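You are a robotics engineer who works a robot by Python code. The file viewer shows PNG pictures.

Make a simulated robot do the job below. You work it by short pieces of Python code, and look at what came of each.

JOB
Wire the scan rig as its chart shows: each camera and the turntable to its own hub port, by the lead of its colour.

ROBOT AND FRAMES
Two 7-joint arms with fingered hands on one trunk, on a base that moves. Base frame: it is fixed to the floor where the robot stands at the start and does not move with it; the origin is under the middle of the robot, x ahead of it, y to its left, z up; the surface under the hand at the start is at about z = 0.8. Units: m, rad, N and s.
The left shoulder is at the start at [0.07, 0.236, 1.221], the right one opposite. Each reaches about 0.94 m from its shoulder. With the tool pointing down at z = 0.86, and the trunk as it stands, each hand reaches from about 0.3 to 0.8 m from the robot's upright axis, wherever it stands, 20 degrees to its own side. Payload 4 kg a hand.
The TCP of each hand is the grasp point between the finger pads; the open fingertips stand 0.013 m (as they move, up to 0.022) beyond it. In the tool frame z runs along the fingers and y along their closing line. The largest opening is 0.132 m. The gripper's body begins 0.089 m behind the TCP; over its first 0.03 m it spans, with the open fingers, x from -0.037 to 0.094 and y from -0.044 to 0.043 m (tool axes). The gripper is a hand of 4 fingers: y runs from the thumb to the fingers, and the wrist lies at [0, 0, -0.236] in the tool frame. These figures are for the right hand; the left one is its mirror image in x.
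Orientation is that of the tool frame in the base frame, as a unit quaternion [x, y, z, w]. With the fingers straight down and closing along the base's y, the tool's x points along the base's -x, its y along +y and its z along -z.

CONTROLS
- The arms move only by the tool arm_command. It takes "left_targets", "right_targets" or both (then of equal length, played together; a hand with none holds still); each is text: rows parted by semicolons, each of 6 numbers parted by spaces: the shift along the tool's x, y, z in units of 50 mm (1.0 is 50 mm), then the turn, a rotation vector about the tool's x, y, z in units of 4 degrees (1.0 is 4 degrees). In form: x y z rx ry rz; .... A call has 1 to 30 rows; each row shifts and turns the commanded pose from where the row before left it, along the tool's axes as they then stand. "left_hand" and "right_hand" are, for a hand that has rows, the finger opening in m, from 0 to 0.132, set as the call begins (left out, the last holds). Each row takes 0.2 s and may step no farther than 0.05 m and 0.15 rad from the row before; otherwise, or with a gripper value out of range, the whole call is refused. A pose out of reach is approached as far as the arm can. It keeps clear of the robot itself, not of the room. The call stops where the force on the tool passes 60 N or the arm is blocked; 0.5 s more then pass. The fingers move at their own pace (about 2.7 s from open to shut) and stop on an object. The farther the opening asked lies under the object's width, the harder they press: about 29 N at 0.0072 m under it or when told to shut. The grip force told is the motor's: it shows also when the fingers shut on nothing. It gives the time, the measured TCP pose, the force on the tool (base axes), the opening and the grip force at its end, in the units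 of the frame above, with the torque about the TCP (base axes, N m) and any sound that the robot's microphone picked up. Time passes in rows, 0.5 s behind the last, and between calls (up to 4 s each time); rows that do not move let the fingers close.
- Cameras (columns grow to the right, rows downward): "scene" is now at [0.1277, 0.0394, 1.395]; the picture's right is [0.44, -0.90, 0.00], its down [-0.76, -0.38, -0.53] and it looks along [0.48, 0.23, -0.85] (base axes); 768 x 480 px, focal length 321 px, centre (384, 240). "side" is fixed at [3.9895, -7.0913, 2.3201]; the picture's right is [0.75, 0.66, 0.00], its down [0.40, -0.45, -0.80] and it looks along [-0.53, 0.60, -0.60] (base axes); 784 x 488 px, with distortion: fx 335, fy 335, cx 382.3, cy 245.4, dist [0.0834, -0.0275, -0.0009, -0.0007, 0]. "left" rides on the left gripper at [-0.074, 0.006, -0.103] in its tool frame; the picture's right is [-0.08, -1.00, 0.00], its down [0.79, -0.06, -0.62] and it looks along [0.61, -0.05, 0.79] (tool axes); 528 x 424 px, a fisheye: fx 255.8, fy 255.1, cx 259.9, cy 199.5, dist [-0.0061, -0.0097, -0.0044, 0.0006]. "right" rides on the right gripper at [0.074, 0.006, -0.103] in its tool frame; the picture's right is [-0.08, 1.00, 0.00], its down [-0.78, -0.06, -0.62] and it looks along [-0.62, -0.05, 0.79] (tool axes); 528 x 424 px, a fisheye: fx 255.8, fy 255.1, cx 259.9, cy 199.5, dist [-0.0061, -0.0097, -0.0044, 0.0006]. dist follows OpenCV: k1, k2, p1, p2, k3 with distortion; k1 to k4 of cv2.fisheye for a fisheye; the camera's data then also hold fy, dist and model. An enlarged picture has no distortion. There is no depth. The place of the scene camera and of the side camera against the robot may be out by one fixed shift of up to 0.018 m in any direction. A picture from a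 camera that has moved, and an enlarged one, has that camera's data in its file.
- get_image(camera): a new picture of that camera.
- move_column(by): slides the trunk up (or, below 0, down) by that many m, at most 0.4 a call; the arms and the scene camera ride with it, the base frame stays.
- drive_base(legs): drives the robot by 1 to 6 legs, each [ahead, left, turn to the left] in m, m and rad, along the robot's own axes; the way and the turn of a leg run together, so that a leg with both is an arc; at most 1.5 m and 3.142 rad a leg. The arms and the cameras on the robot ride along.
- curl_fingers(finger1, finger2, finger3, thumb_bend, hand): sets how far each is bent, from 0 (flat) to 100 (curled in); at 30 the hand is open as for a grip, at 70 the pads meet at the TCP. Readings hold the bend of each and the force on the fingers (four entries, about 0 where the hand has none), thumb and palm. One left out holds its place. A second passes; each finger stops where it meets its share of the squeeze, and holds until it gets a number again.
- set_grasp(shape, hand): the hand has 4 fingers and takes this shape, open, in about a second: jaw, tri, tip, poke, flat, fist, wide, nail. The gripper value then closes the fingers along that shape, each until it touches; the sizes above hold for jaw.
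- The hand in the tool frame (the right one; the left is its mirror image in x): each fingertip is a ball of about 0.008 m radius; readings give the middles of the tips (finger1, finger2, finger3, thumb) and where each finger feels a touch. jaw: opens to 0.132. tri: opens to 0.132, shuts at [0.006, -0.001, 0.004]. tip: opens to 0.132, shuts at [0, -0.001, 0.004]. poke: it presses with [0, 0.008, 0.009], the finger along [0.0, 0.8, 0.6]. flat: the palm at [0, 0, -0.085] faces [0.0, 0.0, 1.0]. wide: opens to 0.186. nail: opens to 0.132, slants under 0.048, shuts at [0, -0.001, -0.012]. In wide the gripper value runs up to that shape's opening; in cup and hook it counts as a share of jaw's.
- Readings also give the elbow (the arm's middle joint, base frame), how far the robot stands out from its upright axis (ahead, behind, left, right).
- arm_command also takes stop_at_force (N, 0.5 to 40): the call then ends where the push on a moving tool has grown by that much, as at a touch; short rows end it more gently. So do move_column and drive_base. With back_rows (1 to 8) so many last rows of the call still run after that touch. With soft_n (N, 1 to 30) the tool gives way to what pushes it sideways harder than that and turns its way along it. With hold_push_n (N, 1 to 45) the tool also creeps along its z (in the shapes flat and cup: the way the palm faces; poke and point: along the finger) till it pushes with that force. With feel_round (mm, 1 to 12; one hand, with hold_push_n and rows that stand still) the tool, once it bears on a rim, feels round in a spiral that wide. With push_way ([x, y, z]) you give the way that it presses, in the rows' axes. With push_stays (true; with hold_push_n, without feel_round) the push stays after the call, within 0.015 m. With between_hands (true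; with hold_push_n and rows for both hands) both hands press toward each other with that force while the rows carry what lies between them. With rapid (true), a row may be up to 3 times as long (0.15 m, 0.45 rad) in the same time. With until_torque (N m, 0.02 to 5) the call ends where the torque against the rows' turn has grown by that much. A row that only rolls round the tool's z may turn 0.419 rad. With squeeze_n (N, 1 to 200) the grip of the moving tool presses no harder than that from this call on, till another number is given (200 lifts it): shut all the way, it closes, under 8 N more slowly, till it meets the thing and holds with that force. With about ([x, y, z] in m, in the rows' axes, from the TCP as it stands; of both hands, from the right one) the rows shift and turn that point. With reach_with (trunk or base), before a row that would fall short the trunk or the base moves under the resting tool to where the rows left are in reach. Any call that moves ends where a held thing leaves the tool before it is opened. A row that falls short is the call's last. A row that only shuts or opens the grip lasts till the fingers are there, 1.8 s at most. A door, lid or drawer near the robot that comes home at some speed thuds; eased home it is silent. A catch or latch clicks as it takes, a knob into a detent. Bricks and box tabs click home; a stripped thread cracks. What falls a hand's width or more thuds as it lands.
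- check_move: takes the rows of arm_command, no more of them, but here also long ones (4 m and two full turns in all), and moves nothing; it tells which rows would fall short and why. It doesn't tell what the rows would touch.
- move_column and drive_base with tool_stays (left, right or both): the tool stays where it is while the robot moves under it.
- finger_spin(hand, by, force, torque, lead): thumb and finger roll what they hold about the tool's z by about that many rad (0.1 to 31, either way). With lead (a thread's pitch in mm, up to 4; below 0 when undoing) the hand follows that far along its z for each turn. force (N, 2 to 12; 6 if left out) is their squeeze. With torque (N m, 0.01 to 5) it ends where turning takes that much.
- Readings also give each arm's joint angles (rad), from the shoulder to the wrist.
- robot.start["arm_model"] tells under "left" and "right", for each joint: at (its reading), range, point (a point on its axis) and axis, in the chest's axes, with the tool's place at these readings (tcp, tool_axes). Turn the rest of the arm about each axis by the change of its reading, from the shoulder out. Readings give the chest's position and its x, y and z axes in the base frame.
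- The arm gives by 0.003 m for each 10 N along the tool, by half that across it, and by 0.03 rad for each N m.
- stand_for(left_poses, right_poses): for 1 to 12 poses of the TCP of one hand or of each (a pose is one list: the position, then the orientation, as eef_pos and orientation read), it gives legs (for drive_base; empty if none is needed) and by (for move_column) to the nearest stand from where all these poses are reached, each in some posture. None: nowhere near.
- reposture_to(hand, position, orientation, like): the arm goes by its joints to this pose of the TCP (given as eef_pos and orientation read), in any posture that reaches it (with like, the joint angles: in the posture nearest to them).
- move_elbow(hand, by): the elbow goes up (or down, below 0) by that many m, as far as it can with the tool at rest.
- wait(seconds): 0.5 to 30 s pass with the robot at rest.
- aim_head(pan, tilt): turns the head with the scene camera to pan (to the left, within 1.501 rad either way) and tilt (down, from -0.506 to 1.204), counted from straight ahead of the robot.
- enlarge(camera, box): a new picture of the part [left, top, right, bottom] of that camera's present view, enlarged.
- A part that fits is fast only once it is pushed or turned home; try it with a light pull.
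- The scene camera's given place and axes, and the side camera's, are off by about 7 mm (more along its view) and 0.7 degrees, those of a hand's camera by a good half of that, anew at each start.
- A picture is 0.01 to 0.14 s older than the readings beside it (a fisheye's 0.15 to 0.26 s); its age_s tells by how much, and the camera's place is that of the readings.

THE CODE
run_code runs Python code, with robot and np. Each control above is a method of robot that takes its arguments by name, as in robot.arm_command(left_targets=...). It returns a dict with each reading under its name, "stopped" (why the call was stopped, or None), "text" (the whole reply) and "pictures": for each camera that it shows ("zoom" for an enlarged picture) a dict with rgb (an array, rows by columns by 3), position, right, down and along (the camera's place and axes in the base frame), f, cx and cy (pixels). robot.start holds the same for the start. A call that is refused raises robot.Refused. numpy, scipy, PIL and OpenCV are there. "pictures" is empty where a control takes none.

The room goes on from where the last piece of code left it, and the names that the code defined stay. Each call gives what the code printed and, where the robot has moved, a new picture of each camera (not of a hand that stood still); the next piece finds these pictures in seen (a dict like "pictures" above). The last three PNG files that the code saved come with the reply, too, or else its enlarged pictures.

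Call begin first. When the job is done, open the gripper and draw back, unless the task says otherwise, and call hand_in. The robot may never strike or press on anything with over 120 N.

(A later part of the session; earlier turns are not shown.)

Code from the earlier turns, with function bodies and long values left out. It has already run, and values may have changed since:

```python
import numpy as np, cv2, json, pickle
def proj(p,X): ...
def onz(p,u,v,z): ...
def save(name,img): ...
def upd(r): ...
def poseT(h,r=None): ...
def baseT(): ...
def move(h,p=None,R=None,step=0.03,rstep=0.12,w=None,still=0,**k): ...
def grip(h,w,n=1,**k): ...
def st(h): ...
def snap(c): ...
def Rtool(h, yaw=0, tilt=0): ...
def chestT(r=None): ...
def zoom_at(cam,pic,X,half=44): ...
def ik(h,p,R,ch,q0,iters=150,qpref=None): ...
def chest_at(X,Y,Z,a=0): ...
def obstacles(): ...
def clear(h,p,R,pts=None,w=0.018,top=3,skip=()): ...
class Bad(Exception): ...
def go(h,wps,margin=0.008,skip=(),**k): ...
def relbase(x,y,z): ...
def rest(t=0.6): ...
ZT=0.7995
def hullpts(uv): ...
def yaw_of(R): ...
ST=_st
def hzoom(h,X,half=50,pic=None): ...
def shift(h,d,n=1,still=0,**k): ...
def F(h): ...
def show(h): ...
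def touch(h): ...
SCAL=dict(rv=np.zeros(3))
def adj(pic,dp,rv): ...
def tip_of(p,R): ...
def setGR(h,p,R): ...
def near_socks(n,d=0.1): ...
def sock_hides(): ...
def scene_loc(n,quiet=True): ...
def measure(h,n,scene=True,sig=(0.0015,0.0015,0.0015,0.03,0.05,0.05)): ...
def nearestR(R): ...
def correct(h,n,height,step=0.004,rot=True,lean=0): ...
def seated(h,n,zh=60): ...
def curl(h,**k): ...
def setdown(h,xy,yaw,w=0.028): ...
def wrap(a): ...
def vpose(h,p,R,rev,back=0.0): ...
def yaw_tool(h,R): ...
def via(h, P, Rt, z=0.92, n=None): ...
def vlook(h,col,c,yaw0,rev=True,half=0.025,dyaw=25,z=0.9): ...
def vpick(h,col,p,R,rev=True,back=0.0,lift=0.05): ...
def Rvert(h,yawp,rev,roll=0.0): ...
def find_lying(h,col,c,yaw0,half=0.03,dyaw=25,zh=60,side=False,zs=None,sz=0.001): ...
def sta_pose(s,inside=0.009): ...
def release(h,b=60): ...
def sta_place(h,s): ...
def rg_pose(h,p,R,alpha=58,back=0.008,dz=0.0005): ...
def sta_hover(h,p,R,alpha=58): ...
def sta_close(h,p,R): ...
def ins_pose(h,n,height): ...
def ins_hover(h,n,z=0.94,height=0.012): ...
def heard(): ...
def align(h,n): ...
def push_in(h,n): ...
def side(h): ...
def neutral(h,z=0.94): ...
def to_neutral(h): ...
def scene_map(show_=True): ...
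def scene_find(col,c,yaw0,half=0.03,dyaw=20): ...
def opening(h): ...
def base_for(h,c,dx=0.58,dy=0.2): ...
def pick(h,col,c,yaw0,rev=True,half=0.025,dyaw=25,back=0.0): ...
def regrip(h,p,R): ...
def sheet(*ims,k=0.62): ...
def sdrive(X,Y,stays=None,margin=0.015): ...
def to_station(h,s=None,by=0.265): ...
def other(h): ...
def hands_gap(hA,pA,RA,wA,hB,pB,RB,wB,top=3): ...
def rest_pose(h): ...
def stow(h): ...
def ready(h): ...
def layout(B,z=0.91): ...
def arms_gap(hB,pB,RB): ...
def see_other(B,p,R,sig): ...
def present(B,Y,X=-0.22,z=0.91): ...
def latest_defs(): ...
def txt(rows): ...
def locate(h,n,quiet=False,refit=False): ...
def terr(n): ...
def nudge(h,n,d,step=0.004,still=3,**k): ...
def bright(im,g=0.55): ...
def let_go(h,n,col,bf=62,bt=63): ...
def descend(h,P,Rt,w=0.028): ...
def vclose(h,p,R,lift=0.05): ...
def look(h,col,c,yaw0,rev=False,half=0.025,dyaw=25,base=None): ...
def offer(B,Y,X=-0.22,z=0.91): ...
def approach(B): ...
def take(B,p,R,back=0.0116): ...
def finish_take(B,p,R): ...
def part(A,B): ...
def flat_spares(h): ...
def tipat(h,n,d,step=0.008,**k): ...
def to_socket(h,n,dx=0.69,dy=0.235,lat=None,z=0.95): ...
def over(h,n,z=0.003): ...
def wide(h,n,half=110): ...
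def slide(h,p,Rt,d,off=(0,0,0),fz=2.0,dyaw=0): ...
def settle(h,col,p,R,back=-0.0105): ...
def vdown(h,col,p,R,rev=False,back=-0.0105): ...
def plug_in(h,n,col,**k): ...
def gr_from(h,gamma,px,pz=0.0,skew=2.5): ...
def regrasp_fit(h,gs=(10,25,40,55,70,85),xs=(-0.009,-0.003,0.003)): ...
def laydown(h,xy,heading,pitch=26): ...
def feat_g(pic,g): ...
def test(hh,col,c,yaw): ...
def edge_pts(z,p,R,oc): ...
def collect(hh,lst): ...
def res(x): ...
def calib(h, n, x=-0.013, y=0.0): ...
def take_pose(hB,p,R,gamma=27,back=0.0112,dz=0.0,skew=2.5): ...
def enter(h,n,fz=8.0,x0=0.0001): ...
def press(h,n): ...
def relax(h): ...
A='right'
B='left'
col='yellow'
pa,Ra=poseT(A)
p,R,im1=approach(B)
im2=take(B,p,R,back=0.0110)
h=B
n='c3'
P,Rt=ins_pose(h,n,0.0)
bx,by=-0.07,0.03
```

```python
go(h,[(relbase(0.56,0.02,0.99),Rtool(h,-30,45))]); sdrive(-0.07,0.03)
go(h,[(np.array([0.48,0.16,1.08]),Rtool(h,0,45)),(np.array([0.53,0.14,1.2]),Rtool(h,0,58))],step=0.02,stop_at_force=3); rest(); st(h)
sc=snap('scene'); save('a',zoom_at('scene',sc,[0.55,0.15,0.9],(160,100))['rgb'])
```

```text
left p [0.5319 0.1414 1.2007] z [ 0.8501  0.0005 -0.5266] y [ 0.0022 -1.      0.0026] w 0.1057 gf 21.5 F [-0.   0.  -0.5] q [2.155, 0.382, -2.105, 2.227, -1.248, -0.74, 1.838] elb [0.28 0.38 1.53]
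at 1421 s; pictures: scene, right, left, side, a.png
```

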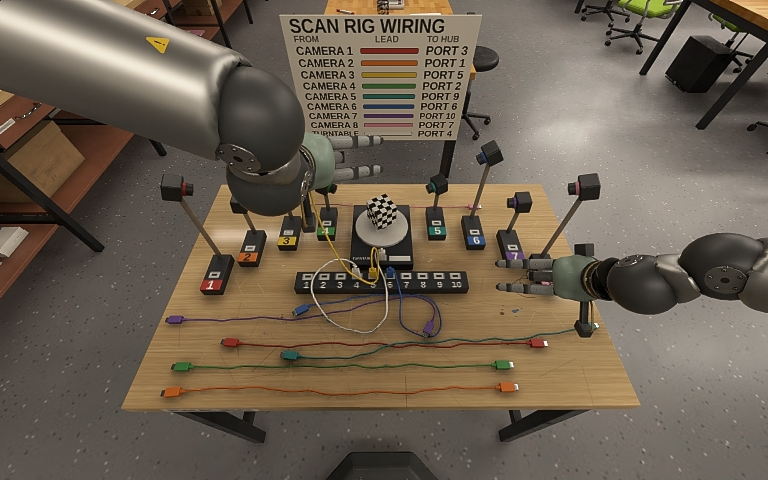

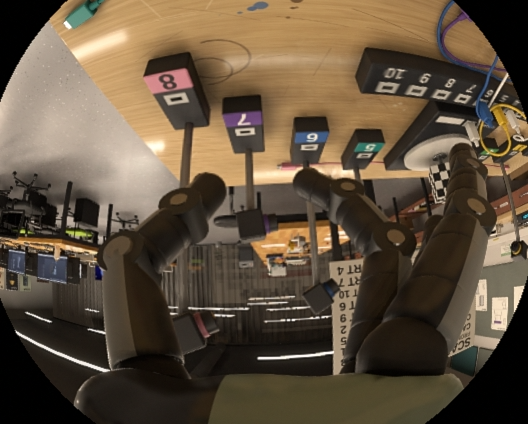

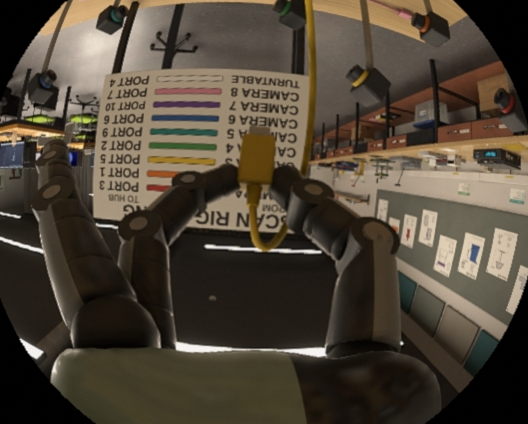

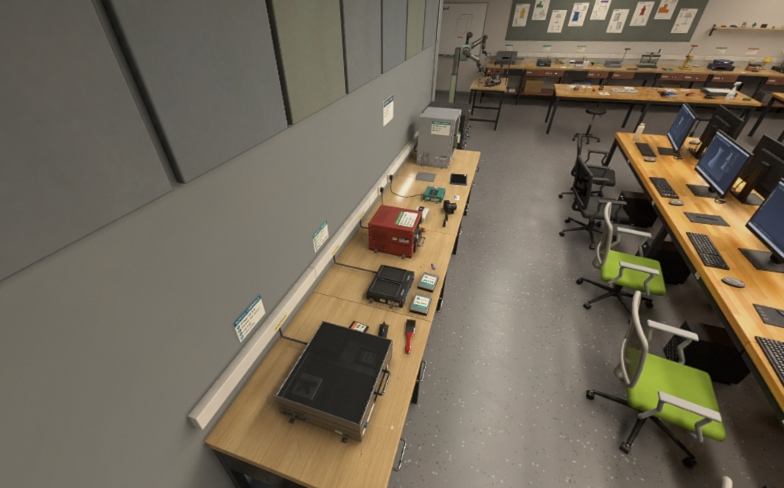

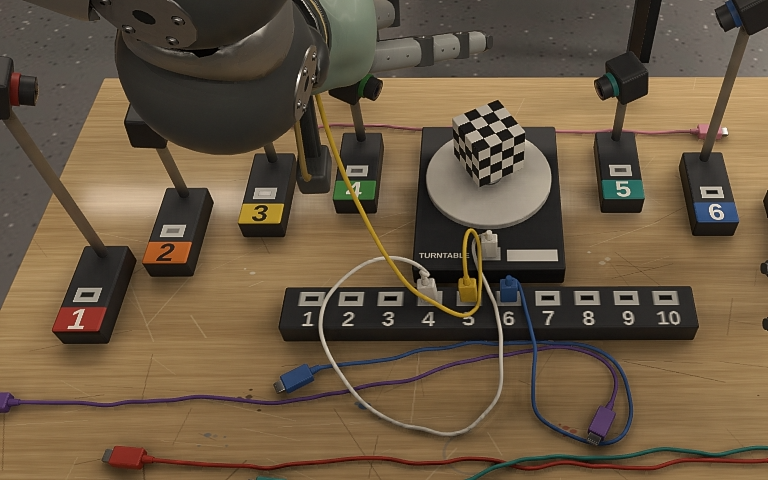

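```python
go(h,[(np.array([0.60,0.15,1.26]),Rtool(h,0,58))],step=0.02,stop_at_force=2); rest(); print(F(h).round(1))
sc=snap('scene'); i1=zoom_at('scene',sc,[0.58,0.15,0.9],(128,80))['rgb']
go(h,[(np.array([0.64,0.19,1.17]),Rtool(h,0,50)),(np.array([0.64,0.23,1.03]),Rtool(h,0,35)),(np.array([0.62,0.26,0.96]),Rtool(h,0,30))],step=0.02,stop_at_force=3); rest()
sc=snap('scene'); i2=zoom_at('scene',sc,[0.58,0.15,0.9],(128,80))['rgb']; save('a',np.vstack([i1,i2]))
z1=hzoom(h,[0.669,0.385,0.953],60); z2=zoom_at('scene',adj(sc,SCAL['d'],np.zeros(3)),[0.669,0.385,0.953],(40,25))
save('b',bright(z1['rgb'],0.6)); save('c',bright(z2['rgb'],0.6))
```

```text
[-0.1 -0.  -0.2]
at 1440 s; pictures: scene, left, side, a.png, b.png, c.png
```

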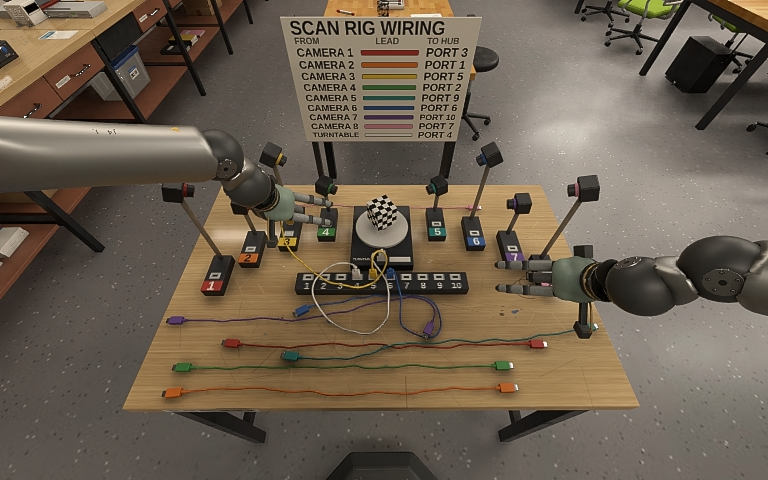

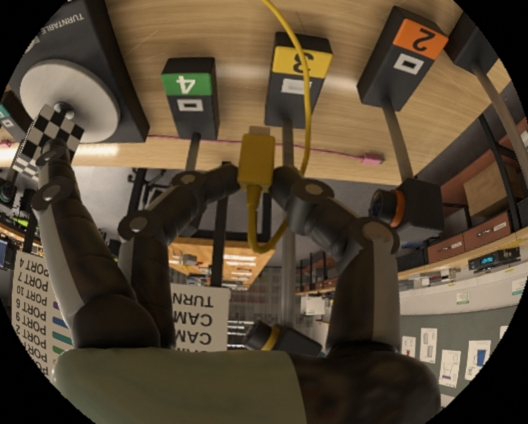

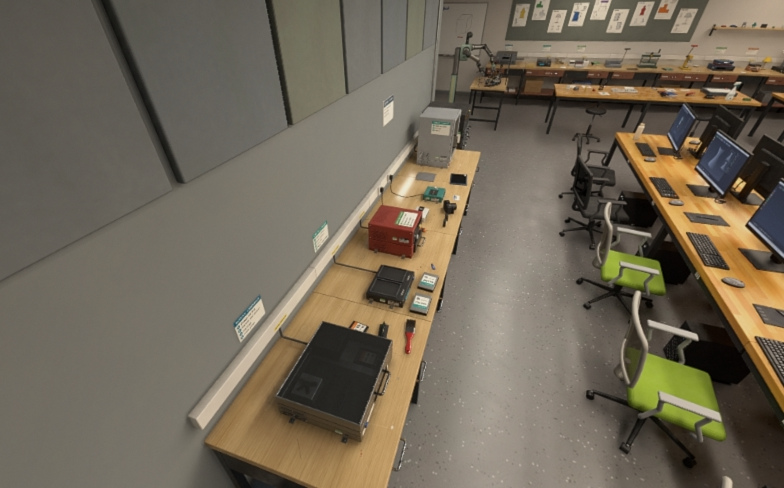

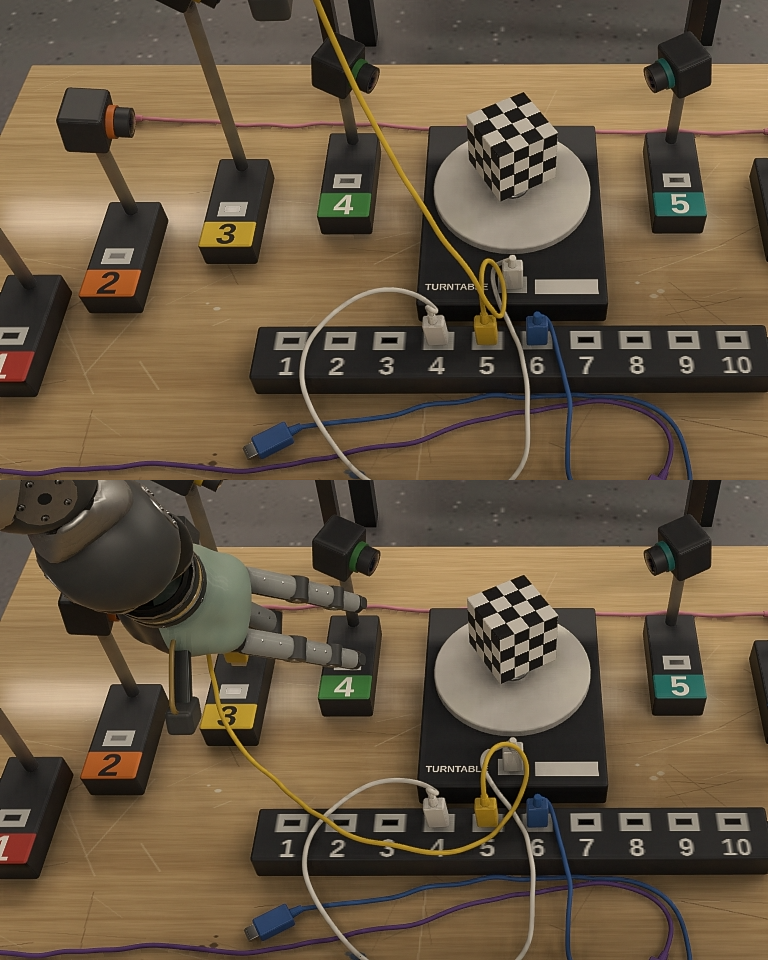

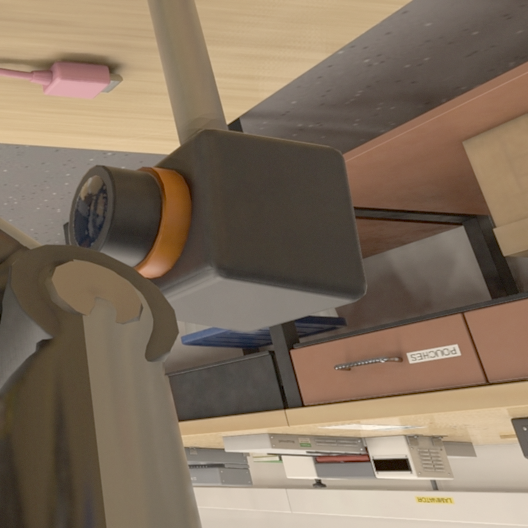

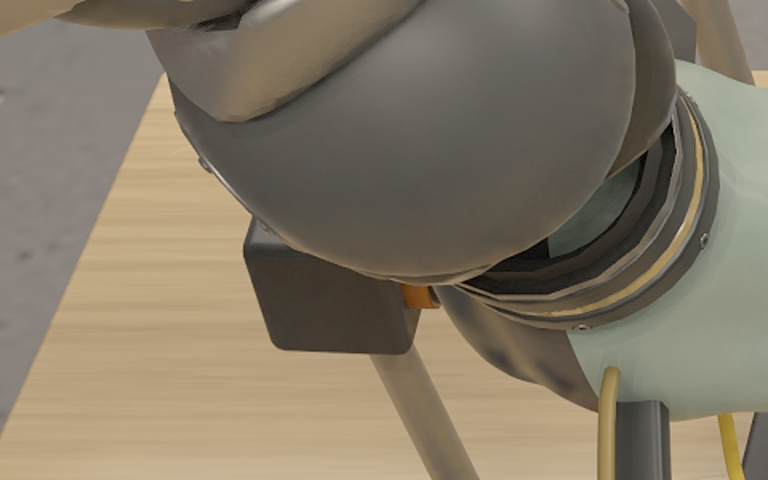

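```python
o=open('lib39.py').read()
old="O['head%d'%k]=([px-0.03,s[1]-0.03-0.02*(k<5),hz-0.026],[px+0.03,s[1]+0.03+0.02*(k>4),hz+0.026])"
new="c=np.array([px,s[1],hz]); d=unit(np.array([0.70,0.03,0.89])-c); u=unit(np.cross([0,0,1],d)); hs=0.0215*(abs(d)+abs(u)+abs(np.cross(d,u))); O['head%d'%k]=(c-hs,c+hs); O['lens%d'%k]=(c+d*0.031-0.016,c+d*0.031+0.016)"
assert old in o; o=o.replace(old,new); exec(o); open('lib46.py','w').write(o)
im=bright(z1['rgb'],0.6).copy(); O=obstacles()
for k in('head2','lens2'):
    lo,hi=map(np.array,O[k]); C=np.array([[x,y,z] for x in(lo[0],hi[0]) for y in(lo[1],hi[1]) for z in(lo[2],hi[2])]); cv2.polylines(im,[np.int32(hullpts(proj(z1,C)))],True,(0,255,255),1)
save('b',im)
src='''
def front_of(h,n,lat=None,margin=0.003):
    lat=-0.02*side(h) if lat is None else lat; P,Rt=ins_pose(h,n,0.0)
    print('clear at seat',clear(h,P-[0,0,0.009],Rt,w=opening(h),top=3))
    go(h,[(P+[-0.03,lat,0.06],Rt),(P+[-0.02,lat,0.035],Rt)],margin=margin,step=0.015)
    tipat(h,n,[-0.02,lat,0.012],stop_at_force=3); tipat(h,n,[-0.02,0,0.009],stop_at_force=3); rest(0.5)
    im=locate(h,n)
    if ST['inl']<0.4: save('a',im); raise Bad('socket poorly seen')
    return im
'''
exec(src); open('lib47.py','w').write(src)
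im=front_of(h,n,lat=0.01); sheet(im,wide(h,n),k=1)
```

```text
clear at seat [(0.0119, 'lens2', 'palm'), (0.015, 'stand3', 'thumb'), (0.0168, 'head2', 'thumb')]
tip err [-21.4   0.6   7.4] turn [0.3 0.1 0.1] plug inl 1.00 sock inl 1.00 F [-0.2  0.3 -0.6]
at 1445 s; pictures: scene, left, side, b.png, a.png
```

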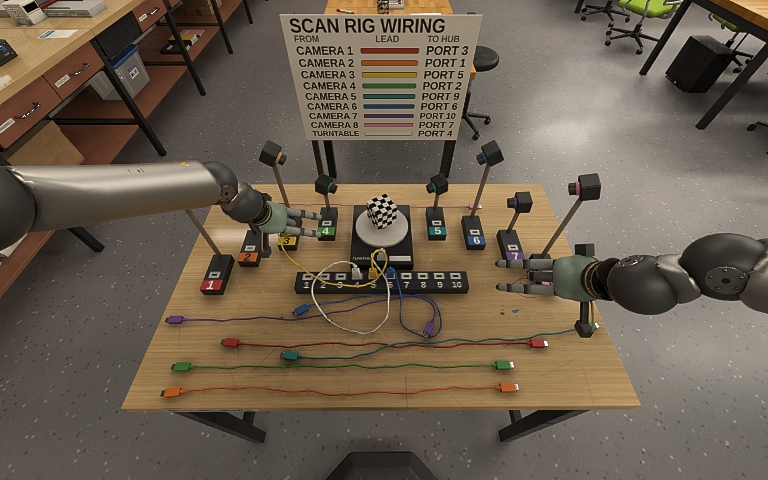

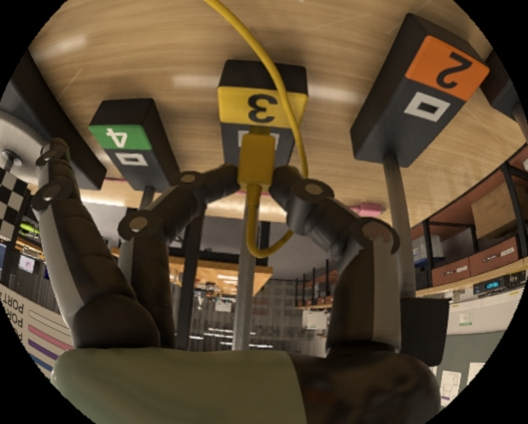

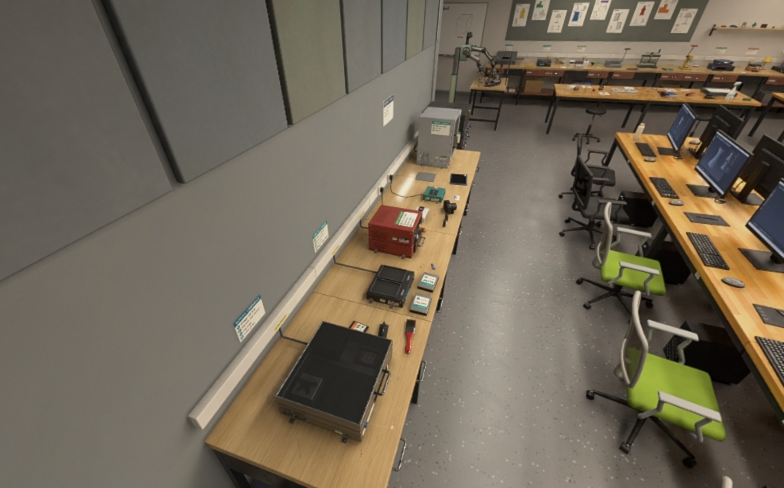

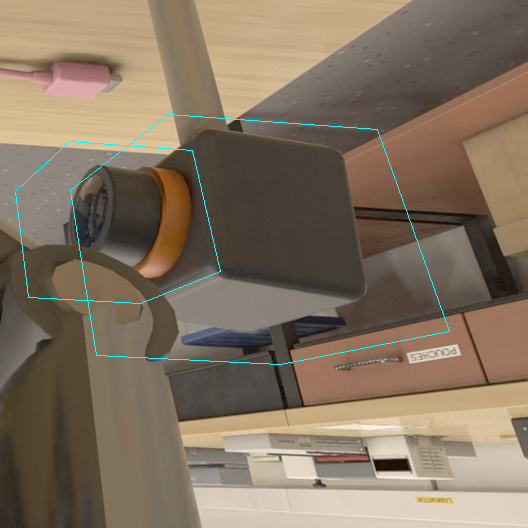

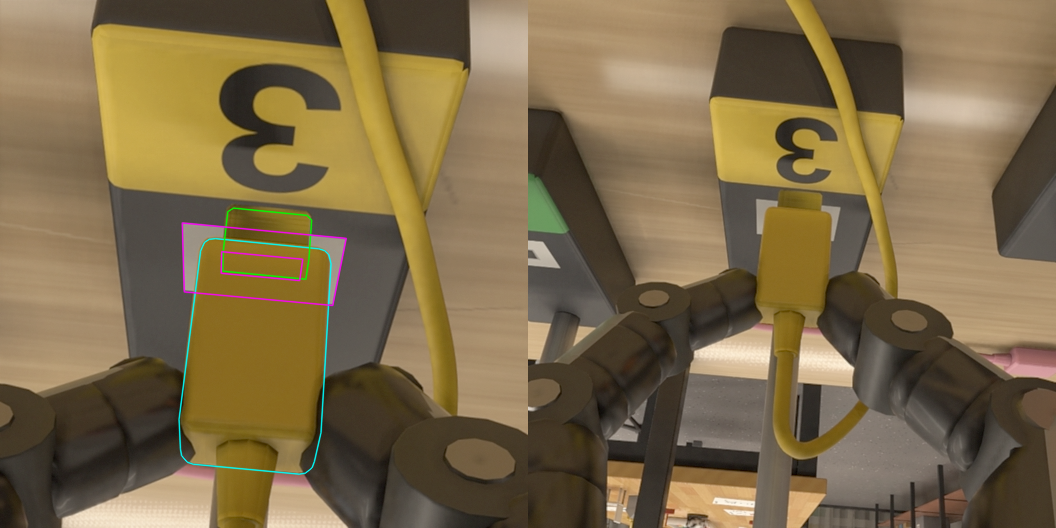

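```python
im1=calib(h,n); im2=over(h,n); plug_in(h,n,'yellow')
```

```text
<string>:20: RuntimeWarning: Mean of empty slice.
numpy/_core/_methods.py:136: RuntimeWarning: invalid value encountered in divide
  ret = um.true_divide(
Traceback (most recent call last):
  File "code155", line 1, in <module>
    im1=calib(h,n); im2=over(h,n); plug_in(h,n,'yellow')
IndexError: index -1 is out of bounds for axis 0 with size 0
at 1447 s; pictures: scene, left, side, 1814_zoom.png
```

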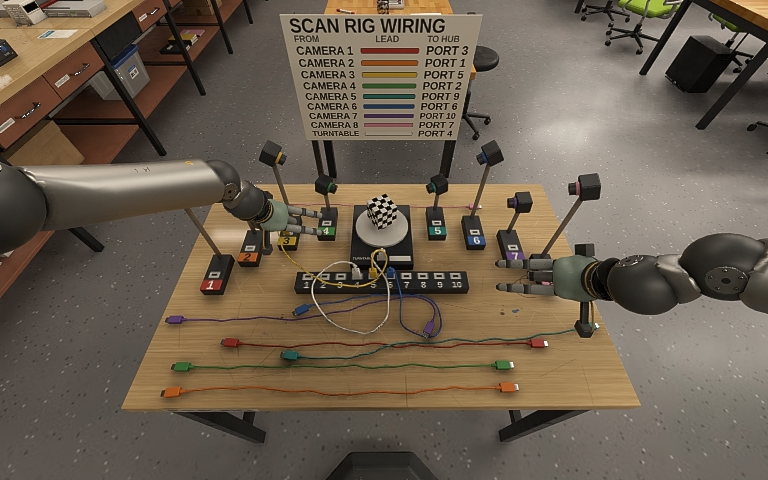

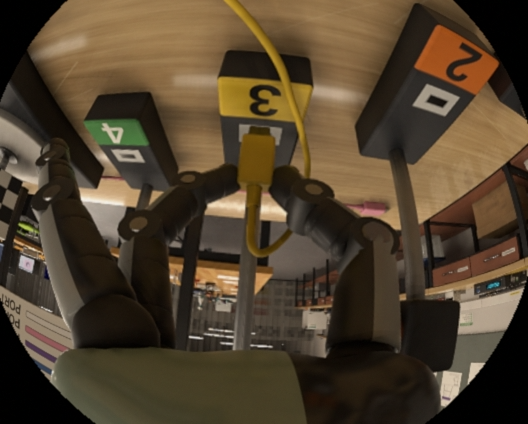

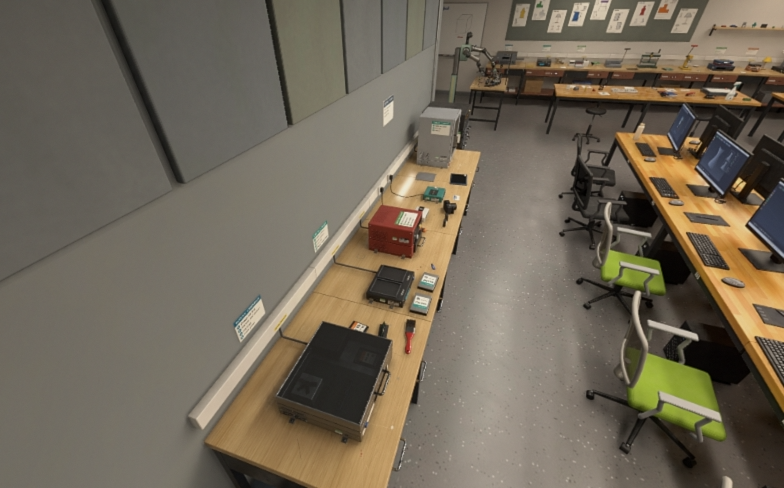

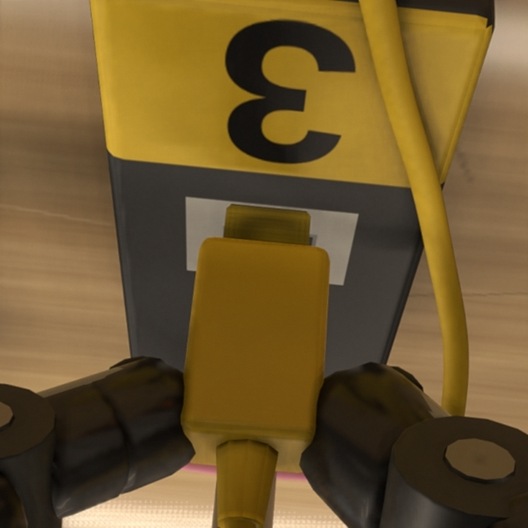

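```python
s_=open('all_latest.txt').read(); i=s_.index('def bez_samples('); j=s_.index('def loc_edges(')
o=s_[i:j].replace("for M in hide: ok&=hull_sd(proj(pic,M),P)>5","for M in hide:\n        if ((M-pic['position'])@pic['along']).min()>0.03: ok&=hull_sd(proj(pic,M),P)>5")
exec(o); open('lib48.py','w').write(o)
locate(h,n); im1=calib(h,n); im2=over(h,n); plug_in(h,n,'yellow')
```

```text
tip err [-13.   -0.2   5.3] turn [0.3 0.1 0.1] plug inl 1.00 sock inl 0.97 F [-0.1 -0.1 -0.4]
touch [-0.4, -0.3, 0.0, -0.1, 1.3, 2.0] tip [-12.9  -0.3   0.2] -> along ray 0.8 mm
tip err [-12.2  -0.5   2.3] turn [0.2 0.2 0.1] plug inl 1.00 sock inl 0.78 F [-0.3  0.2  0.2]
tip err [-0.2 -0.4  6.1] turn [0.2 0.2 0.1] plug inl 0.93 sock inl 0.88 F [-0.1 -0.3  0. ]
tip err [1.  1.1 3.1] turn [0.2 0.1 0.1] plug inl 0.94 sock inl 0.90 F [ 0.   0.1 -0.3]
tip err [ 0.1 -0.6  1.2] turn [0.2 0.2 0.1] plug inl 0.97 sock inl 0.95 F [-0.2 -0.1 -0. ]
[0.4, 1.0, 2.0, 3.1, 3.8, 4.2, 5.8, 5.7, 7.2, 7.9]
tip err [-0.4 -0.1 -3.7] turn [ 0.3 -0.7  0.6] plug inl 1.00 sock inl 0.95 F [0.3 0.3 7.6]
  > heard: snap
[8.8, 10.0, 10.2, 8.6, 'snap', 9.2, 9.0, 10.9, 12.6, 14.2] F [-1.4  1.2 14.2]
tip err [ 0.1 -0.1 -9.2] turn [0.1 0.6 0.5] plug inl 0.99 sock inl 0.94 F [-1.5  1.6 14.2]
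relaxed [0.4 1.3 0.7]
released ff [0.1, 0.1, 0.0, 0.0, 0.0, 0.0] open 0.0242 F [-0.2  0.3 -0.1]
[ 0.3 -0.3  0. ] [-0.1 -0.2 -0.3]
seated c3 gap mm 0.13 inl 0.98 0.94
at 1491 s; pictures: scene, left, side, a.png
```

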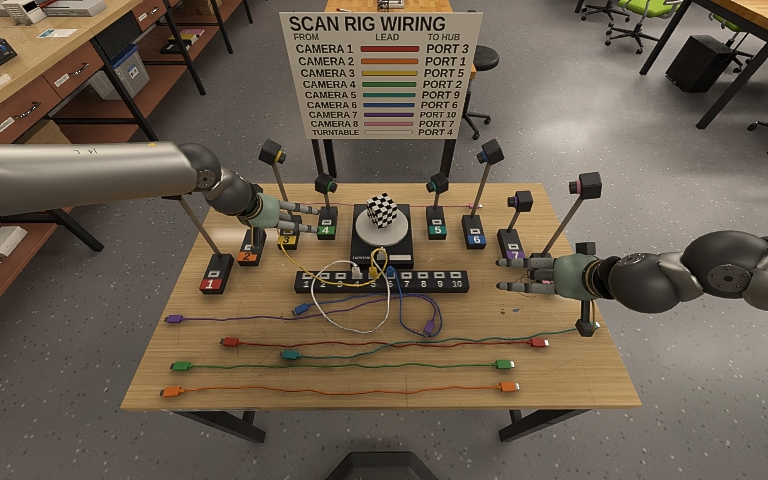

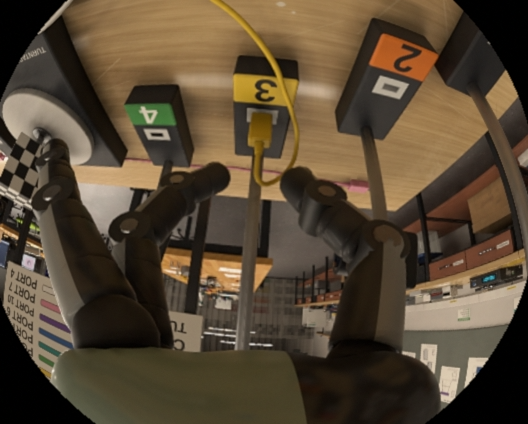

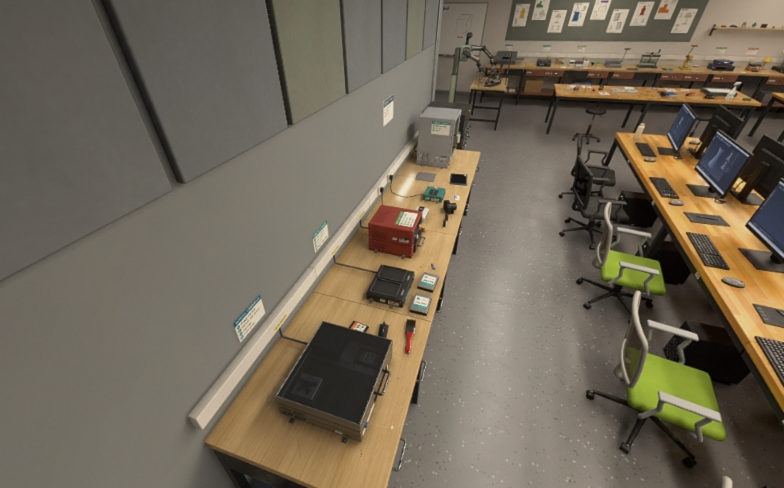

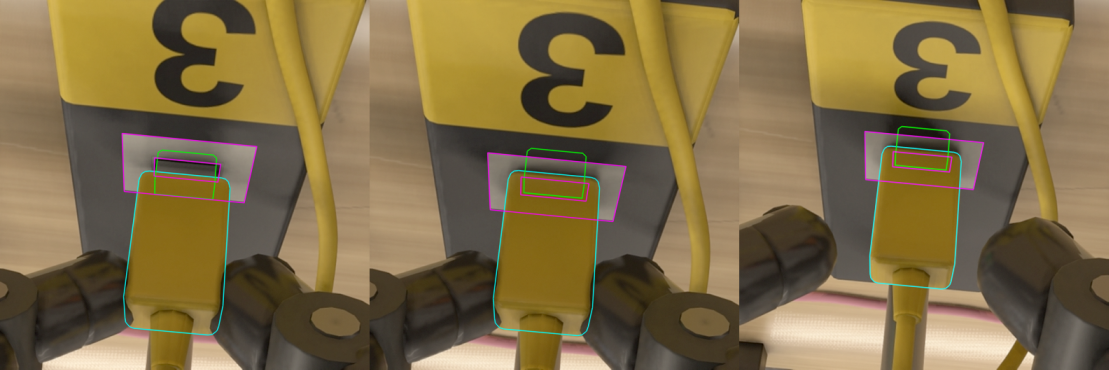

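```python
h='left'
go(h,[(np.array([0.56,0.26,0.95]),Rtool(h,0,28))]); upd(robot.set_grasp(shape='tip',hand=h))
go(h,[(neutral(h)[0],neutral(h)[1])],w=0.02); sdrive(-0.13,-0.21)
go(h,via(h,np.array([0.44,-0.012,0.885]),Rtool(h,0,15),0.94)); rest()
za=hzoom(h,[0.44,-0.02,0.81],130); save('a',za['rgb'])
go(h,[(np.array([0.42,-0.06,0.895]),Rtool(h,60,15))]); rest()
zb=hzoom(h,[0.44,-0.02,0.81],130); save('b',zb['rgb'])
```

```text
at 1502 s; pictures: scene, right, left, side, a.png, b.png
```

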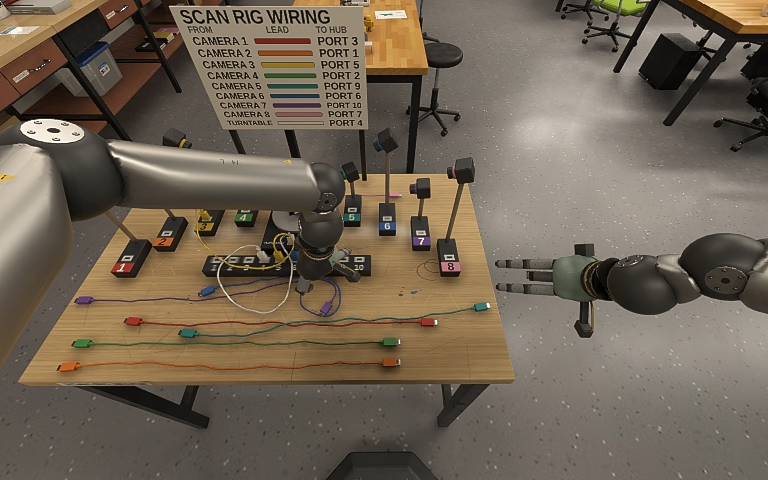

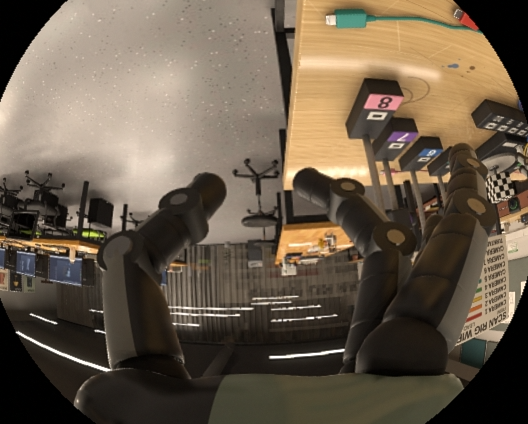

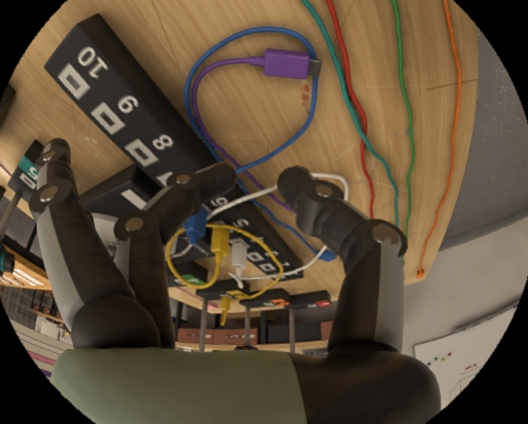

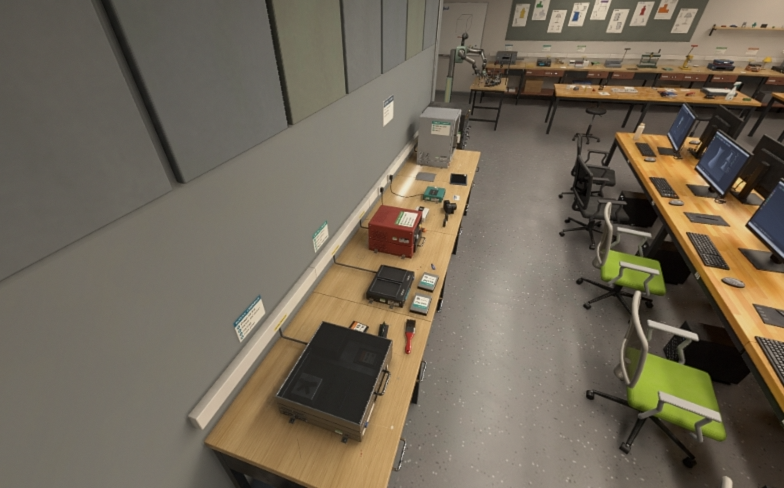

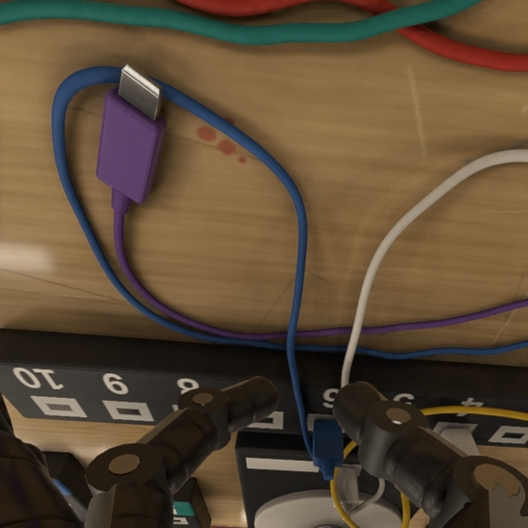

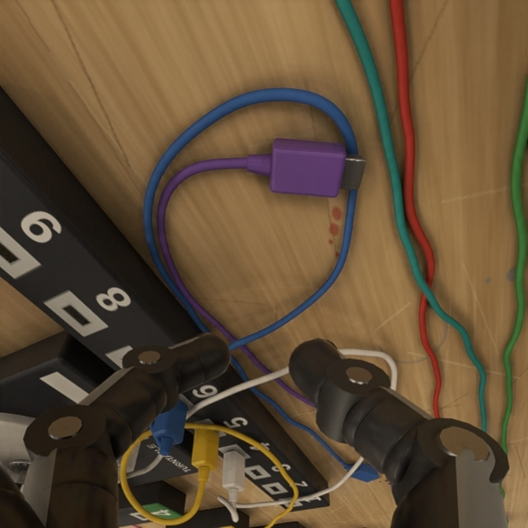

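```python
def tri_line(za,pa,zb,pb):
    pb=np.array(pb,float); out=[]
    for u in pa:
        zs=np.arange(0.80,0.87,0.0005); X=np.array([onz(za,*u,z) for z in zs]); U=proj(zb,X); d=np.full(len(zs),1e9)
        for a,b in zip(pb[:-1],pb[1:]):
            t=np.clip((U-a)@(b-a)/((b-a)@(b-a)),0,1); d=np.minimum(d,np.linalg.norm(U-a-t[:,None]*(b-a),axis=1))
        k=d.argmin(); out.append(X[k]); print(u,X[k],'h %.1f'%((X[k][2]-ZT)*1000),'d %.1f'%d[k])
    return np.array(out)
Xb=tri_line(za,[(296,200),(302,230),(299,280),(294,330),(292,360)],zb,[(350,215),(345,255),(320,293),(280,325),(235,345),(200,360)])
Xw=tri_line(za,[(420,208),(385,245),(366,285),(357,330)],zb,[(390,360),(350,352),(290,370),(240,385),(200,405)])
```

```text
(296, 200) [ 0.4044 -0.0168  0.8045] h 5.0 d 0.3
(302, 230) [ 0.4142 -0.0135  0.8085] h 9.0 d 0.0
(299, 280) [ 0.4313 -0.0135  0.819 ] h 19.5 d 0.3
(294, 330) [ 0.4552 -0.0145  0.824 ] h 24.5 d 0.3
(292, 360) [ 0.4734 -0.0147  0.826 ] h 26.5 d 0.2
(420, 208) [0.3983 0.0317 0.8175] h 18.0 d 0.0
(385, 245) [0.4103 0.0202 0.824 ] h 24.5 d 0.1
(366, 285) [0.4255 0.0153 0.8285] h 29.0 d 0.1
(357, 330) [0.4493 0.016  0.828 ] h 28.5 d 0.0
at 1502 s; pictures: none, as the robot has not moved
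```

```python
Rt=Rtool(h,0,0); P=np.array([0.443,-0.016,ZT+0.0135])-Rt@np.array([0,-0.0005,0.003]); print(clear(h,P,Rt,w=0.02,top=3))
go(h,[(P+[0,0,0.06],Rt),(P+[0,0,0.03],Rt)],w=0.018,margin=0.003); rest(0.5); i0=hzoom(h,[0.443,-0.014,0.822],70)['rgb']
r=move(h,P,Rt,step=0.005,still=2,stop_at_force=3); print(r['stopped'],F(h).round(1)); rest(0.5); i1=hzoom(h,[0.443,-0.014,0.822],70)['rgb']
grip(h,0.0,8,squeeze_n=8); show(h); rest(0.5); i2=hzoom(h,[0.443,-0.014,0.822],70)['rgb']; sheet(i0,i1,i2,k=0.7)
```

```text
[(0.0025, 'table', 'thumb'), (0.0113, 'hub', 'spare'), (0.0491, 'boot_p6', 'palm')]
None [ 0.4 -0.2  0.2]
left tip w 0.0002 bend [23.0, 71.0, 23.0, 70.0] ff [0.0, 0.1, 0.0, 0.0, 0.1, 0.0] tips [[-0.022, 0.0827, 0.002], [0.0004, 0.004, 0.0068], [0.0234, 0.0811, 0.0032], [0.0007, -0.0064, 0.004]]
at 1510 s; pictures: scene, left, side, a.png
```

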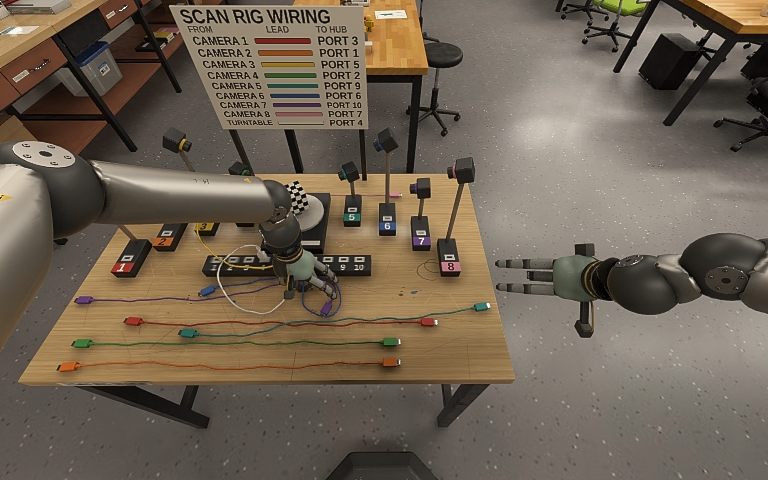

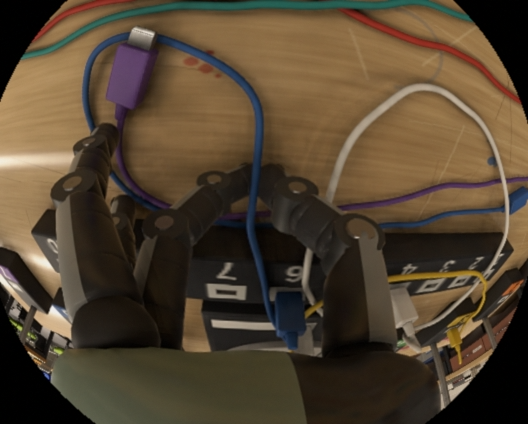

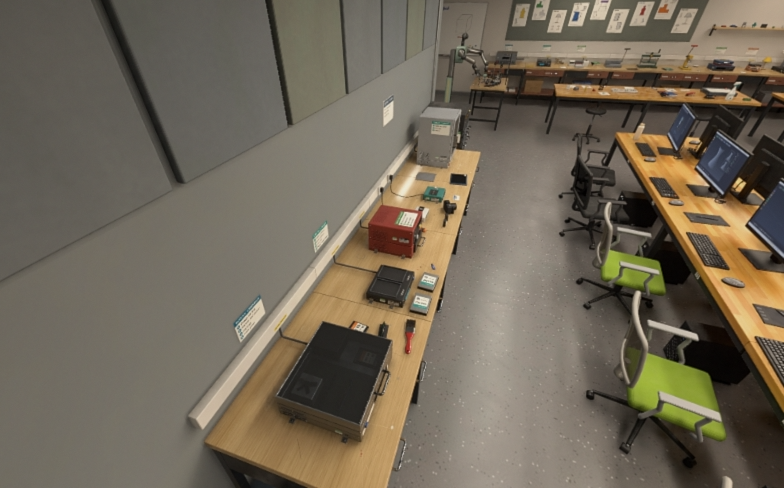

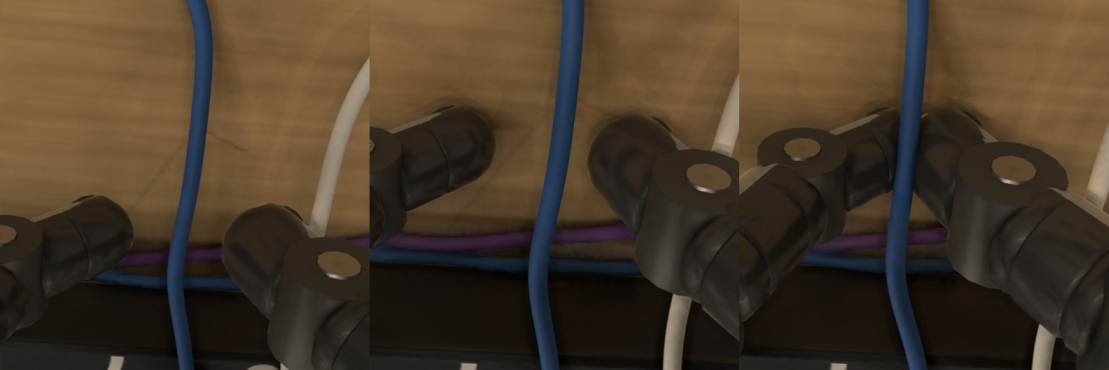

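```python
shift(h,[-0.01,0,0.02],4,1,stop_at_force=2); r=shift(h,[-0.04,-0.02,0.05],10,1,stop_at_force=2); r=shift(h,[0.0,-0.03,0.06],10,2,stop_at_force=2); print(r['stopped'],F(h).round(1)); rest()
sc=snap('scene'); save('a',zoom_at('scene',sc,[0.43,0.0,0.84],(128,80))['rgb']); st(h)
```

```text
> stopped in row 9 (left hand): the force on the tool changed by as much as was asked
None [ 0.4  0.5 -0.4]
left p [ 0.4032 -0.0601  0.9353] z [-0.002   0.0004 -1.    ] y [ 0.001  -1.     -0.0004] w 0.0002 gf 7.9 F [-0.   0.5 -0.4] q [1.655, 0.473, -2.072, 1.662, -1.101, 0.031, 1.178] elb [0.27 0.16 1.38]
at 1519 s; pictures: scene, left, side, a.png
```

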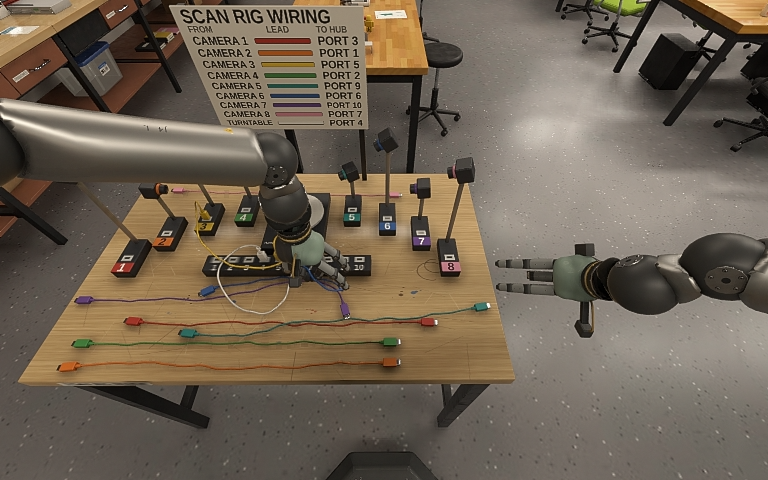

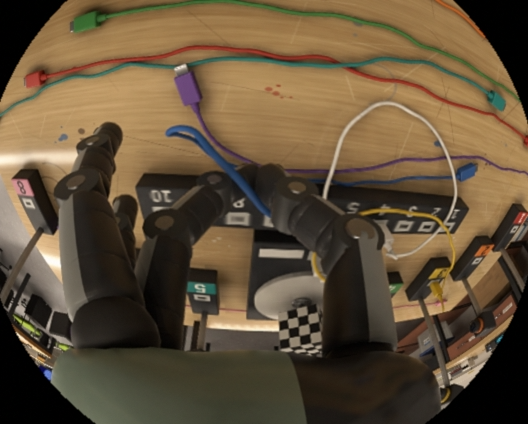

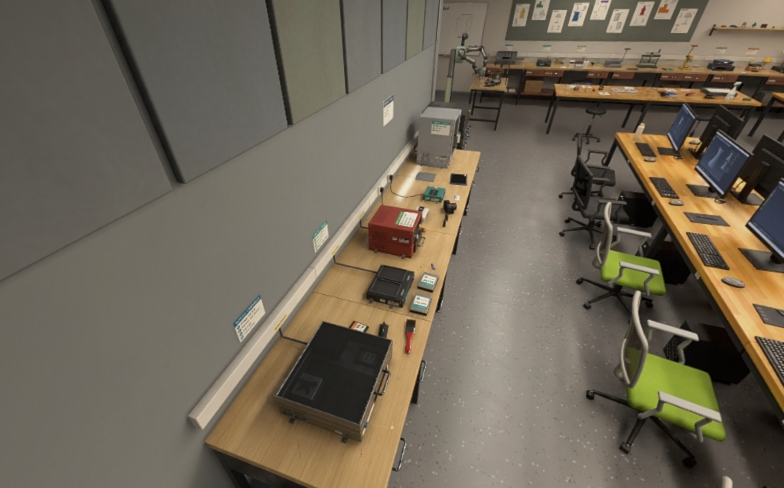

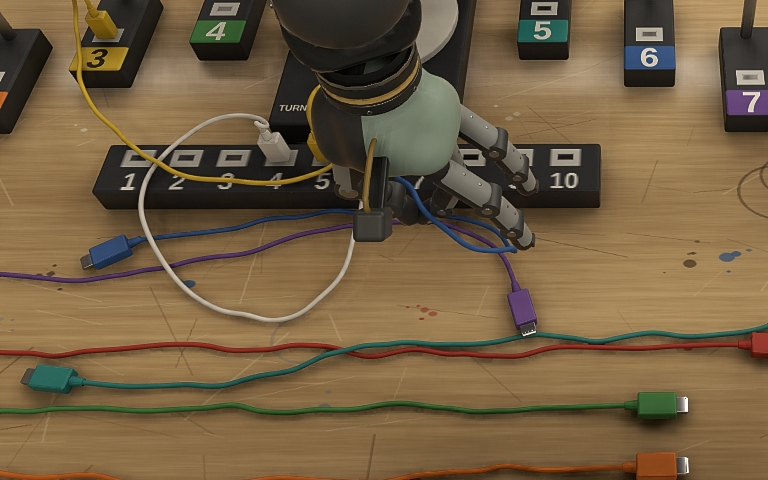

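```python
W=[(np.array([0.41,-0.15,0.93]),Rtool(h,35,0)),(np.array([0.41,-0.24,0.93]),Rtool(h,45,0))]
go(h,W,step=0.008,rstep=0.05,stop_at_force=4.5); rest(); print(F(h).round(1))
sc=snap('scene'); save('a',zoom_at('scene',sc,[0.43,-0.03,0.84],(128,80))['rgb']); st(h)
```

```text
> heard: pop
[-0.2 -0.1 -0.3]
left p [ 0.4095 -0.2406  0.9289] z [ 0.0039  0.0008 -1.    ] y [ 0.7062 -0.708   0.0022] w 0.0002 gf 8.5 F [-0.2 -0.1 -0.3] q [1.497, 0.037, -1.878, 1.286, -1.25, 0.01, 2.049] elb [0.29 0.01 1.33]
at 1527 s; pictures: scene, left, side, a.png
```

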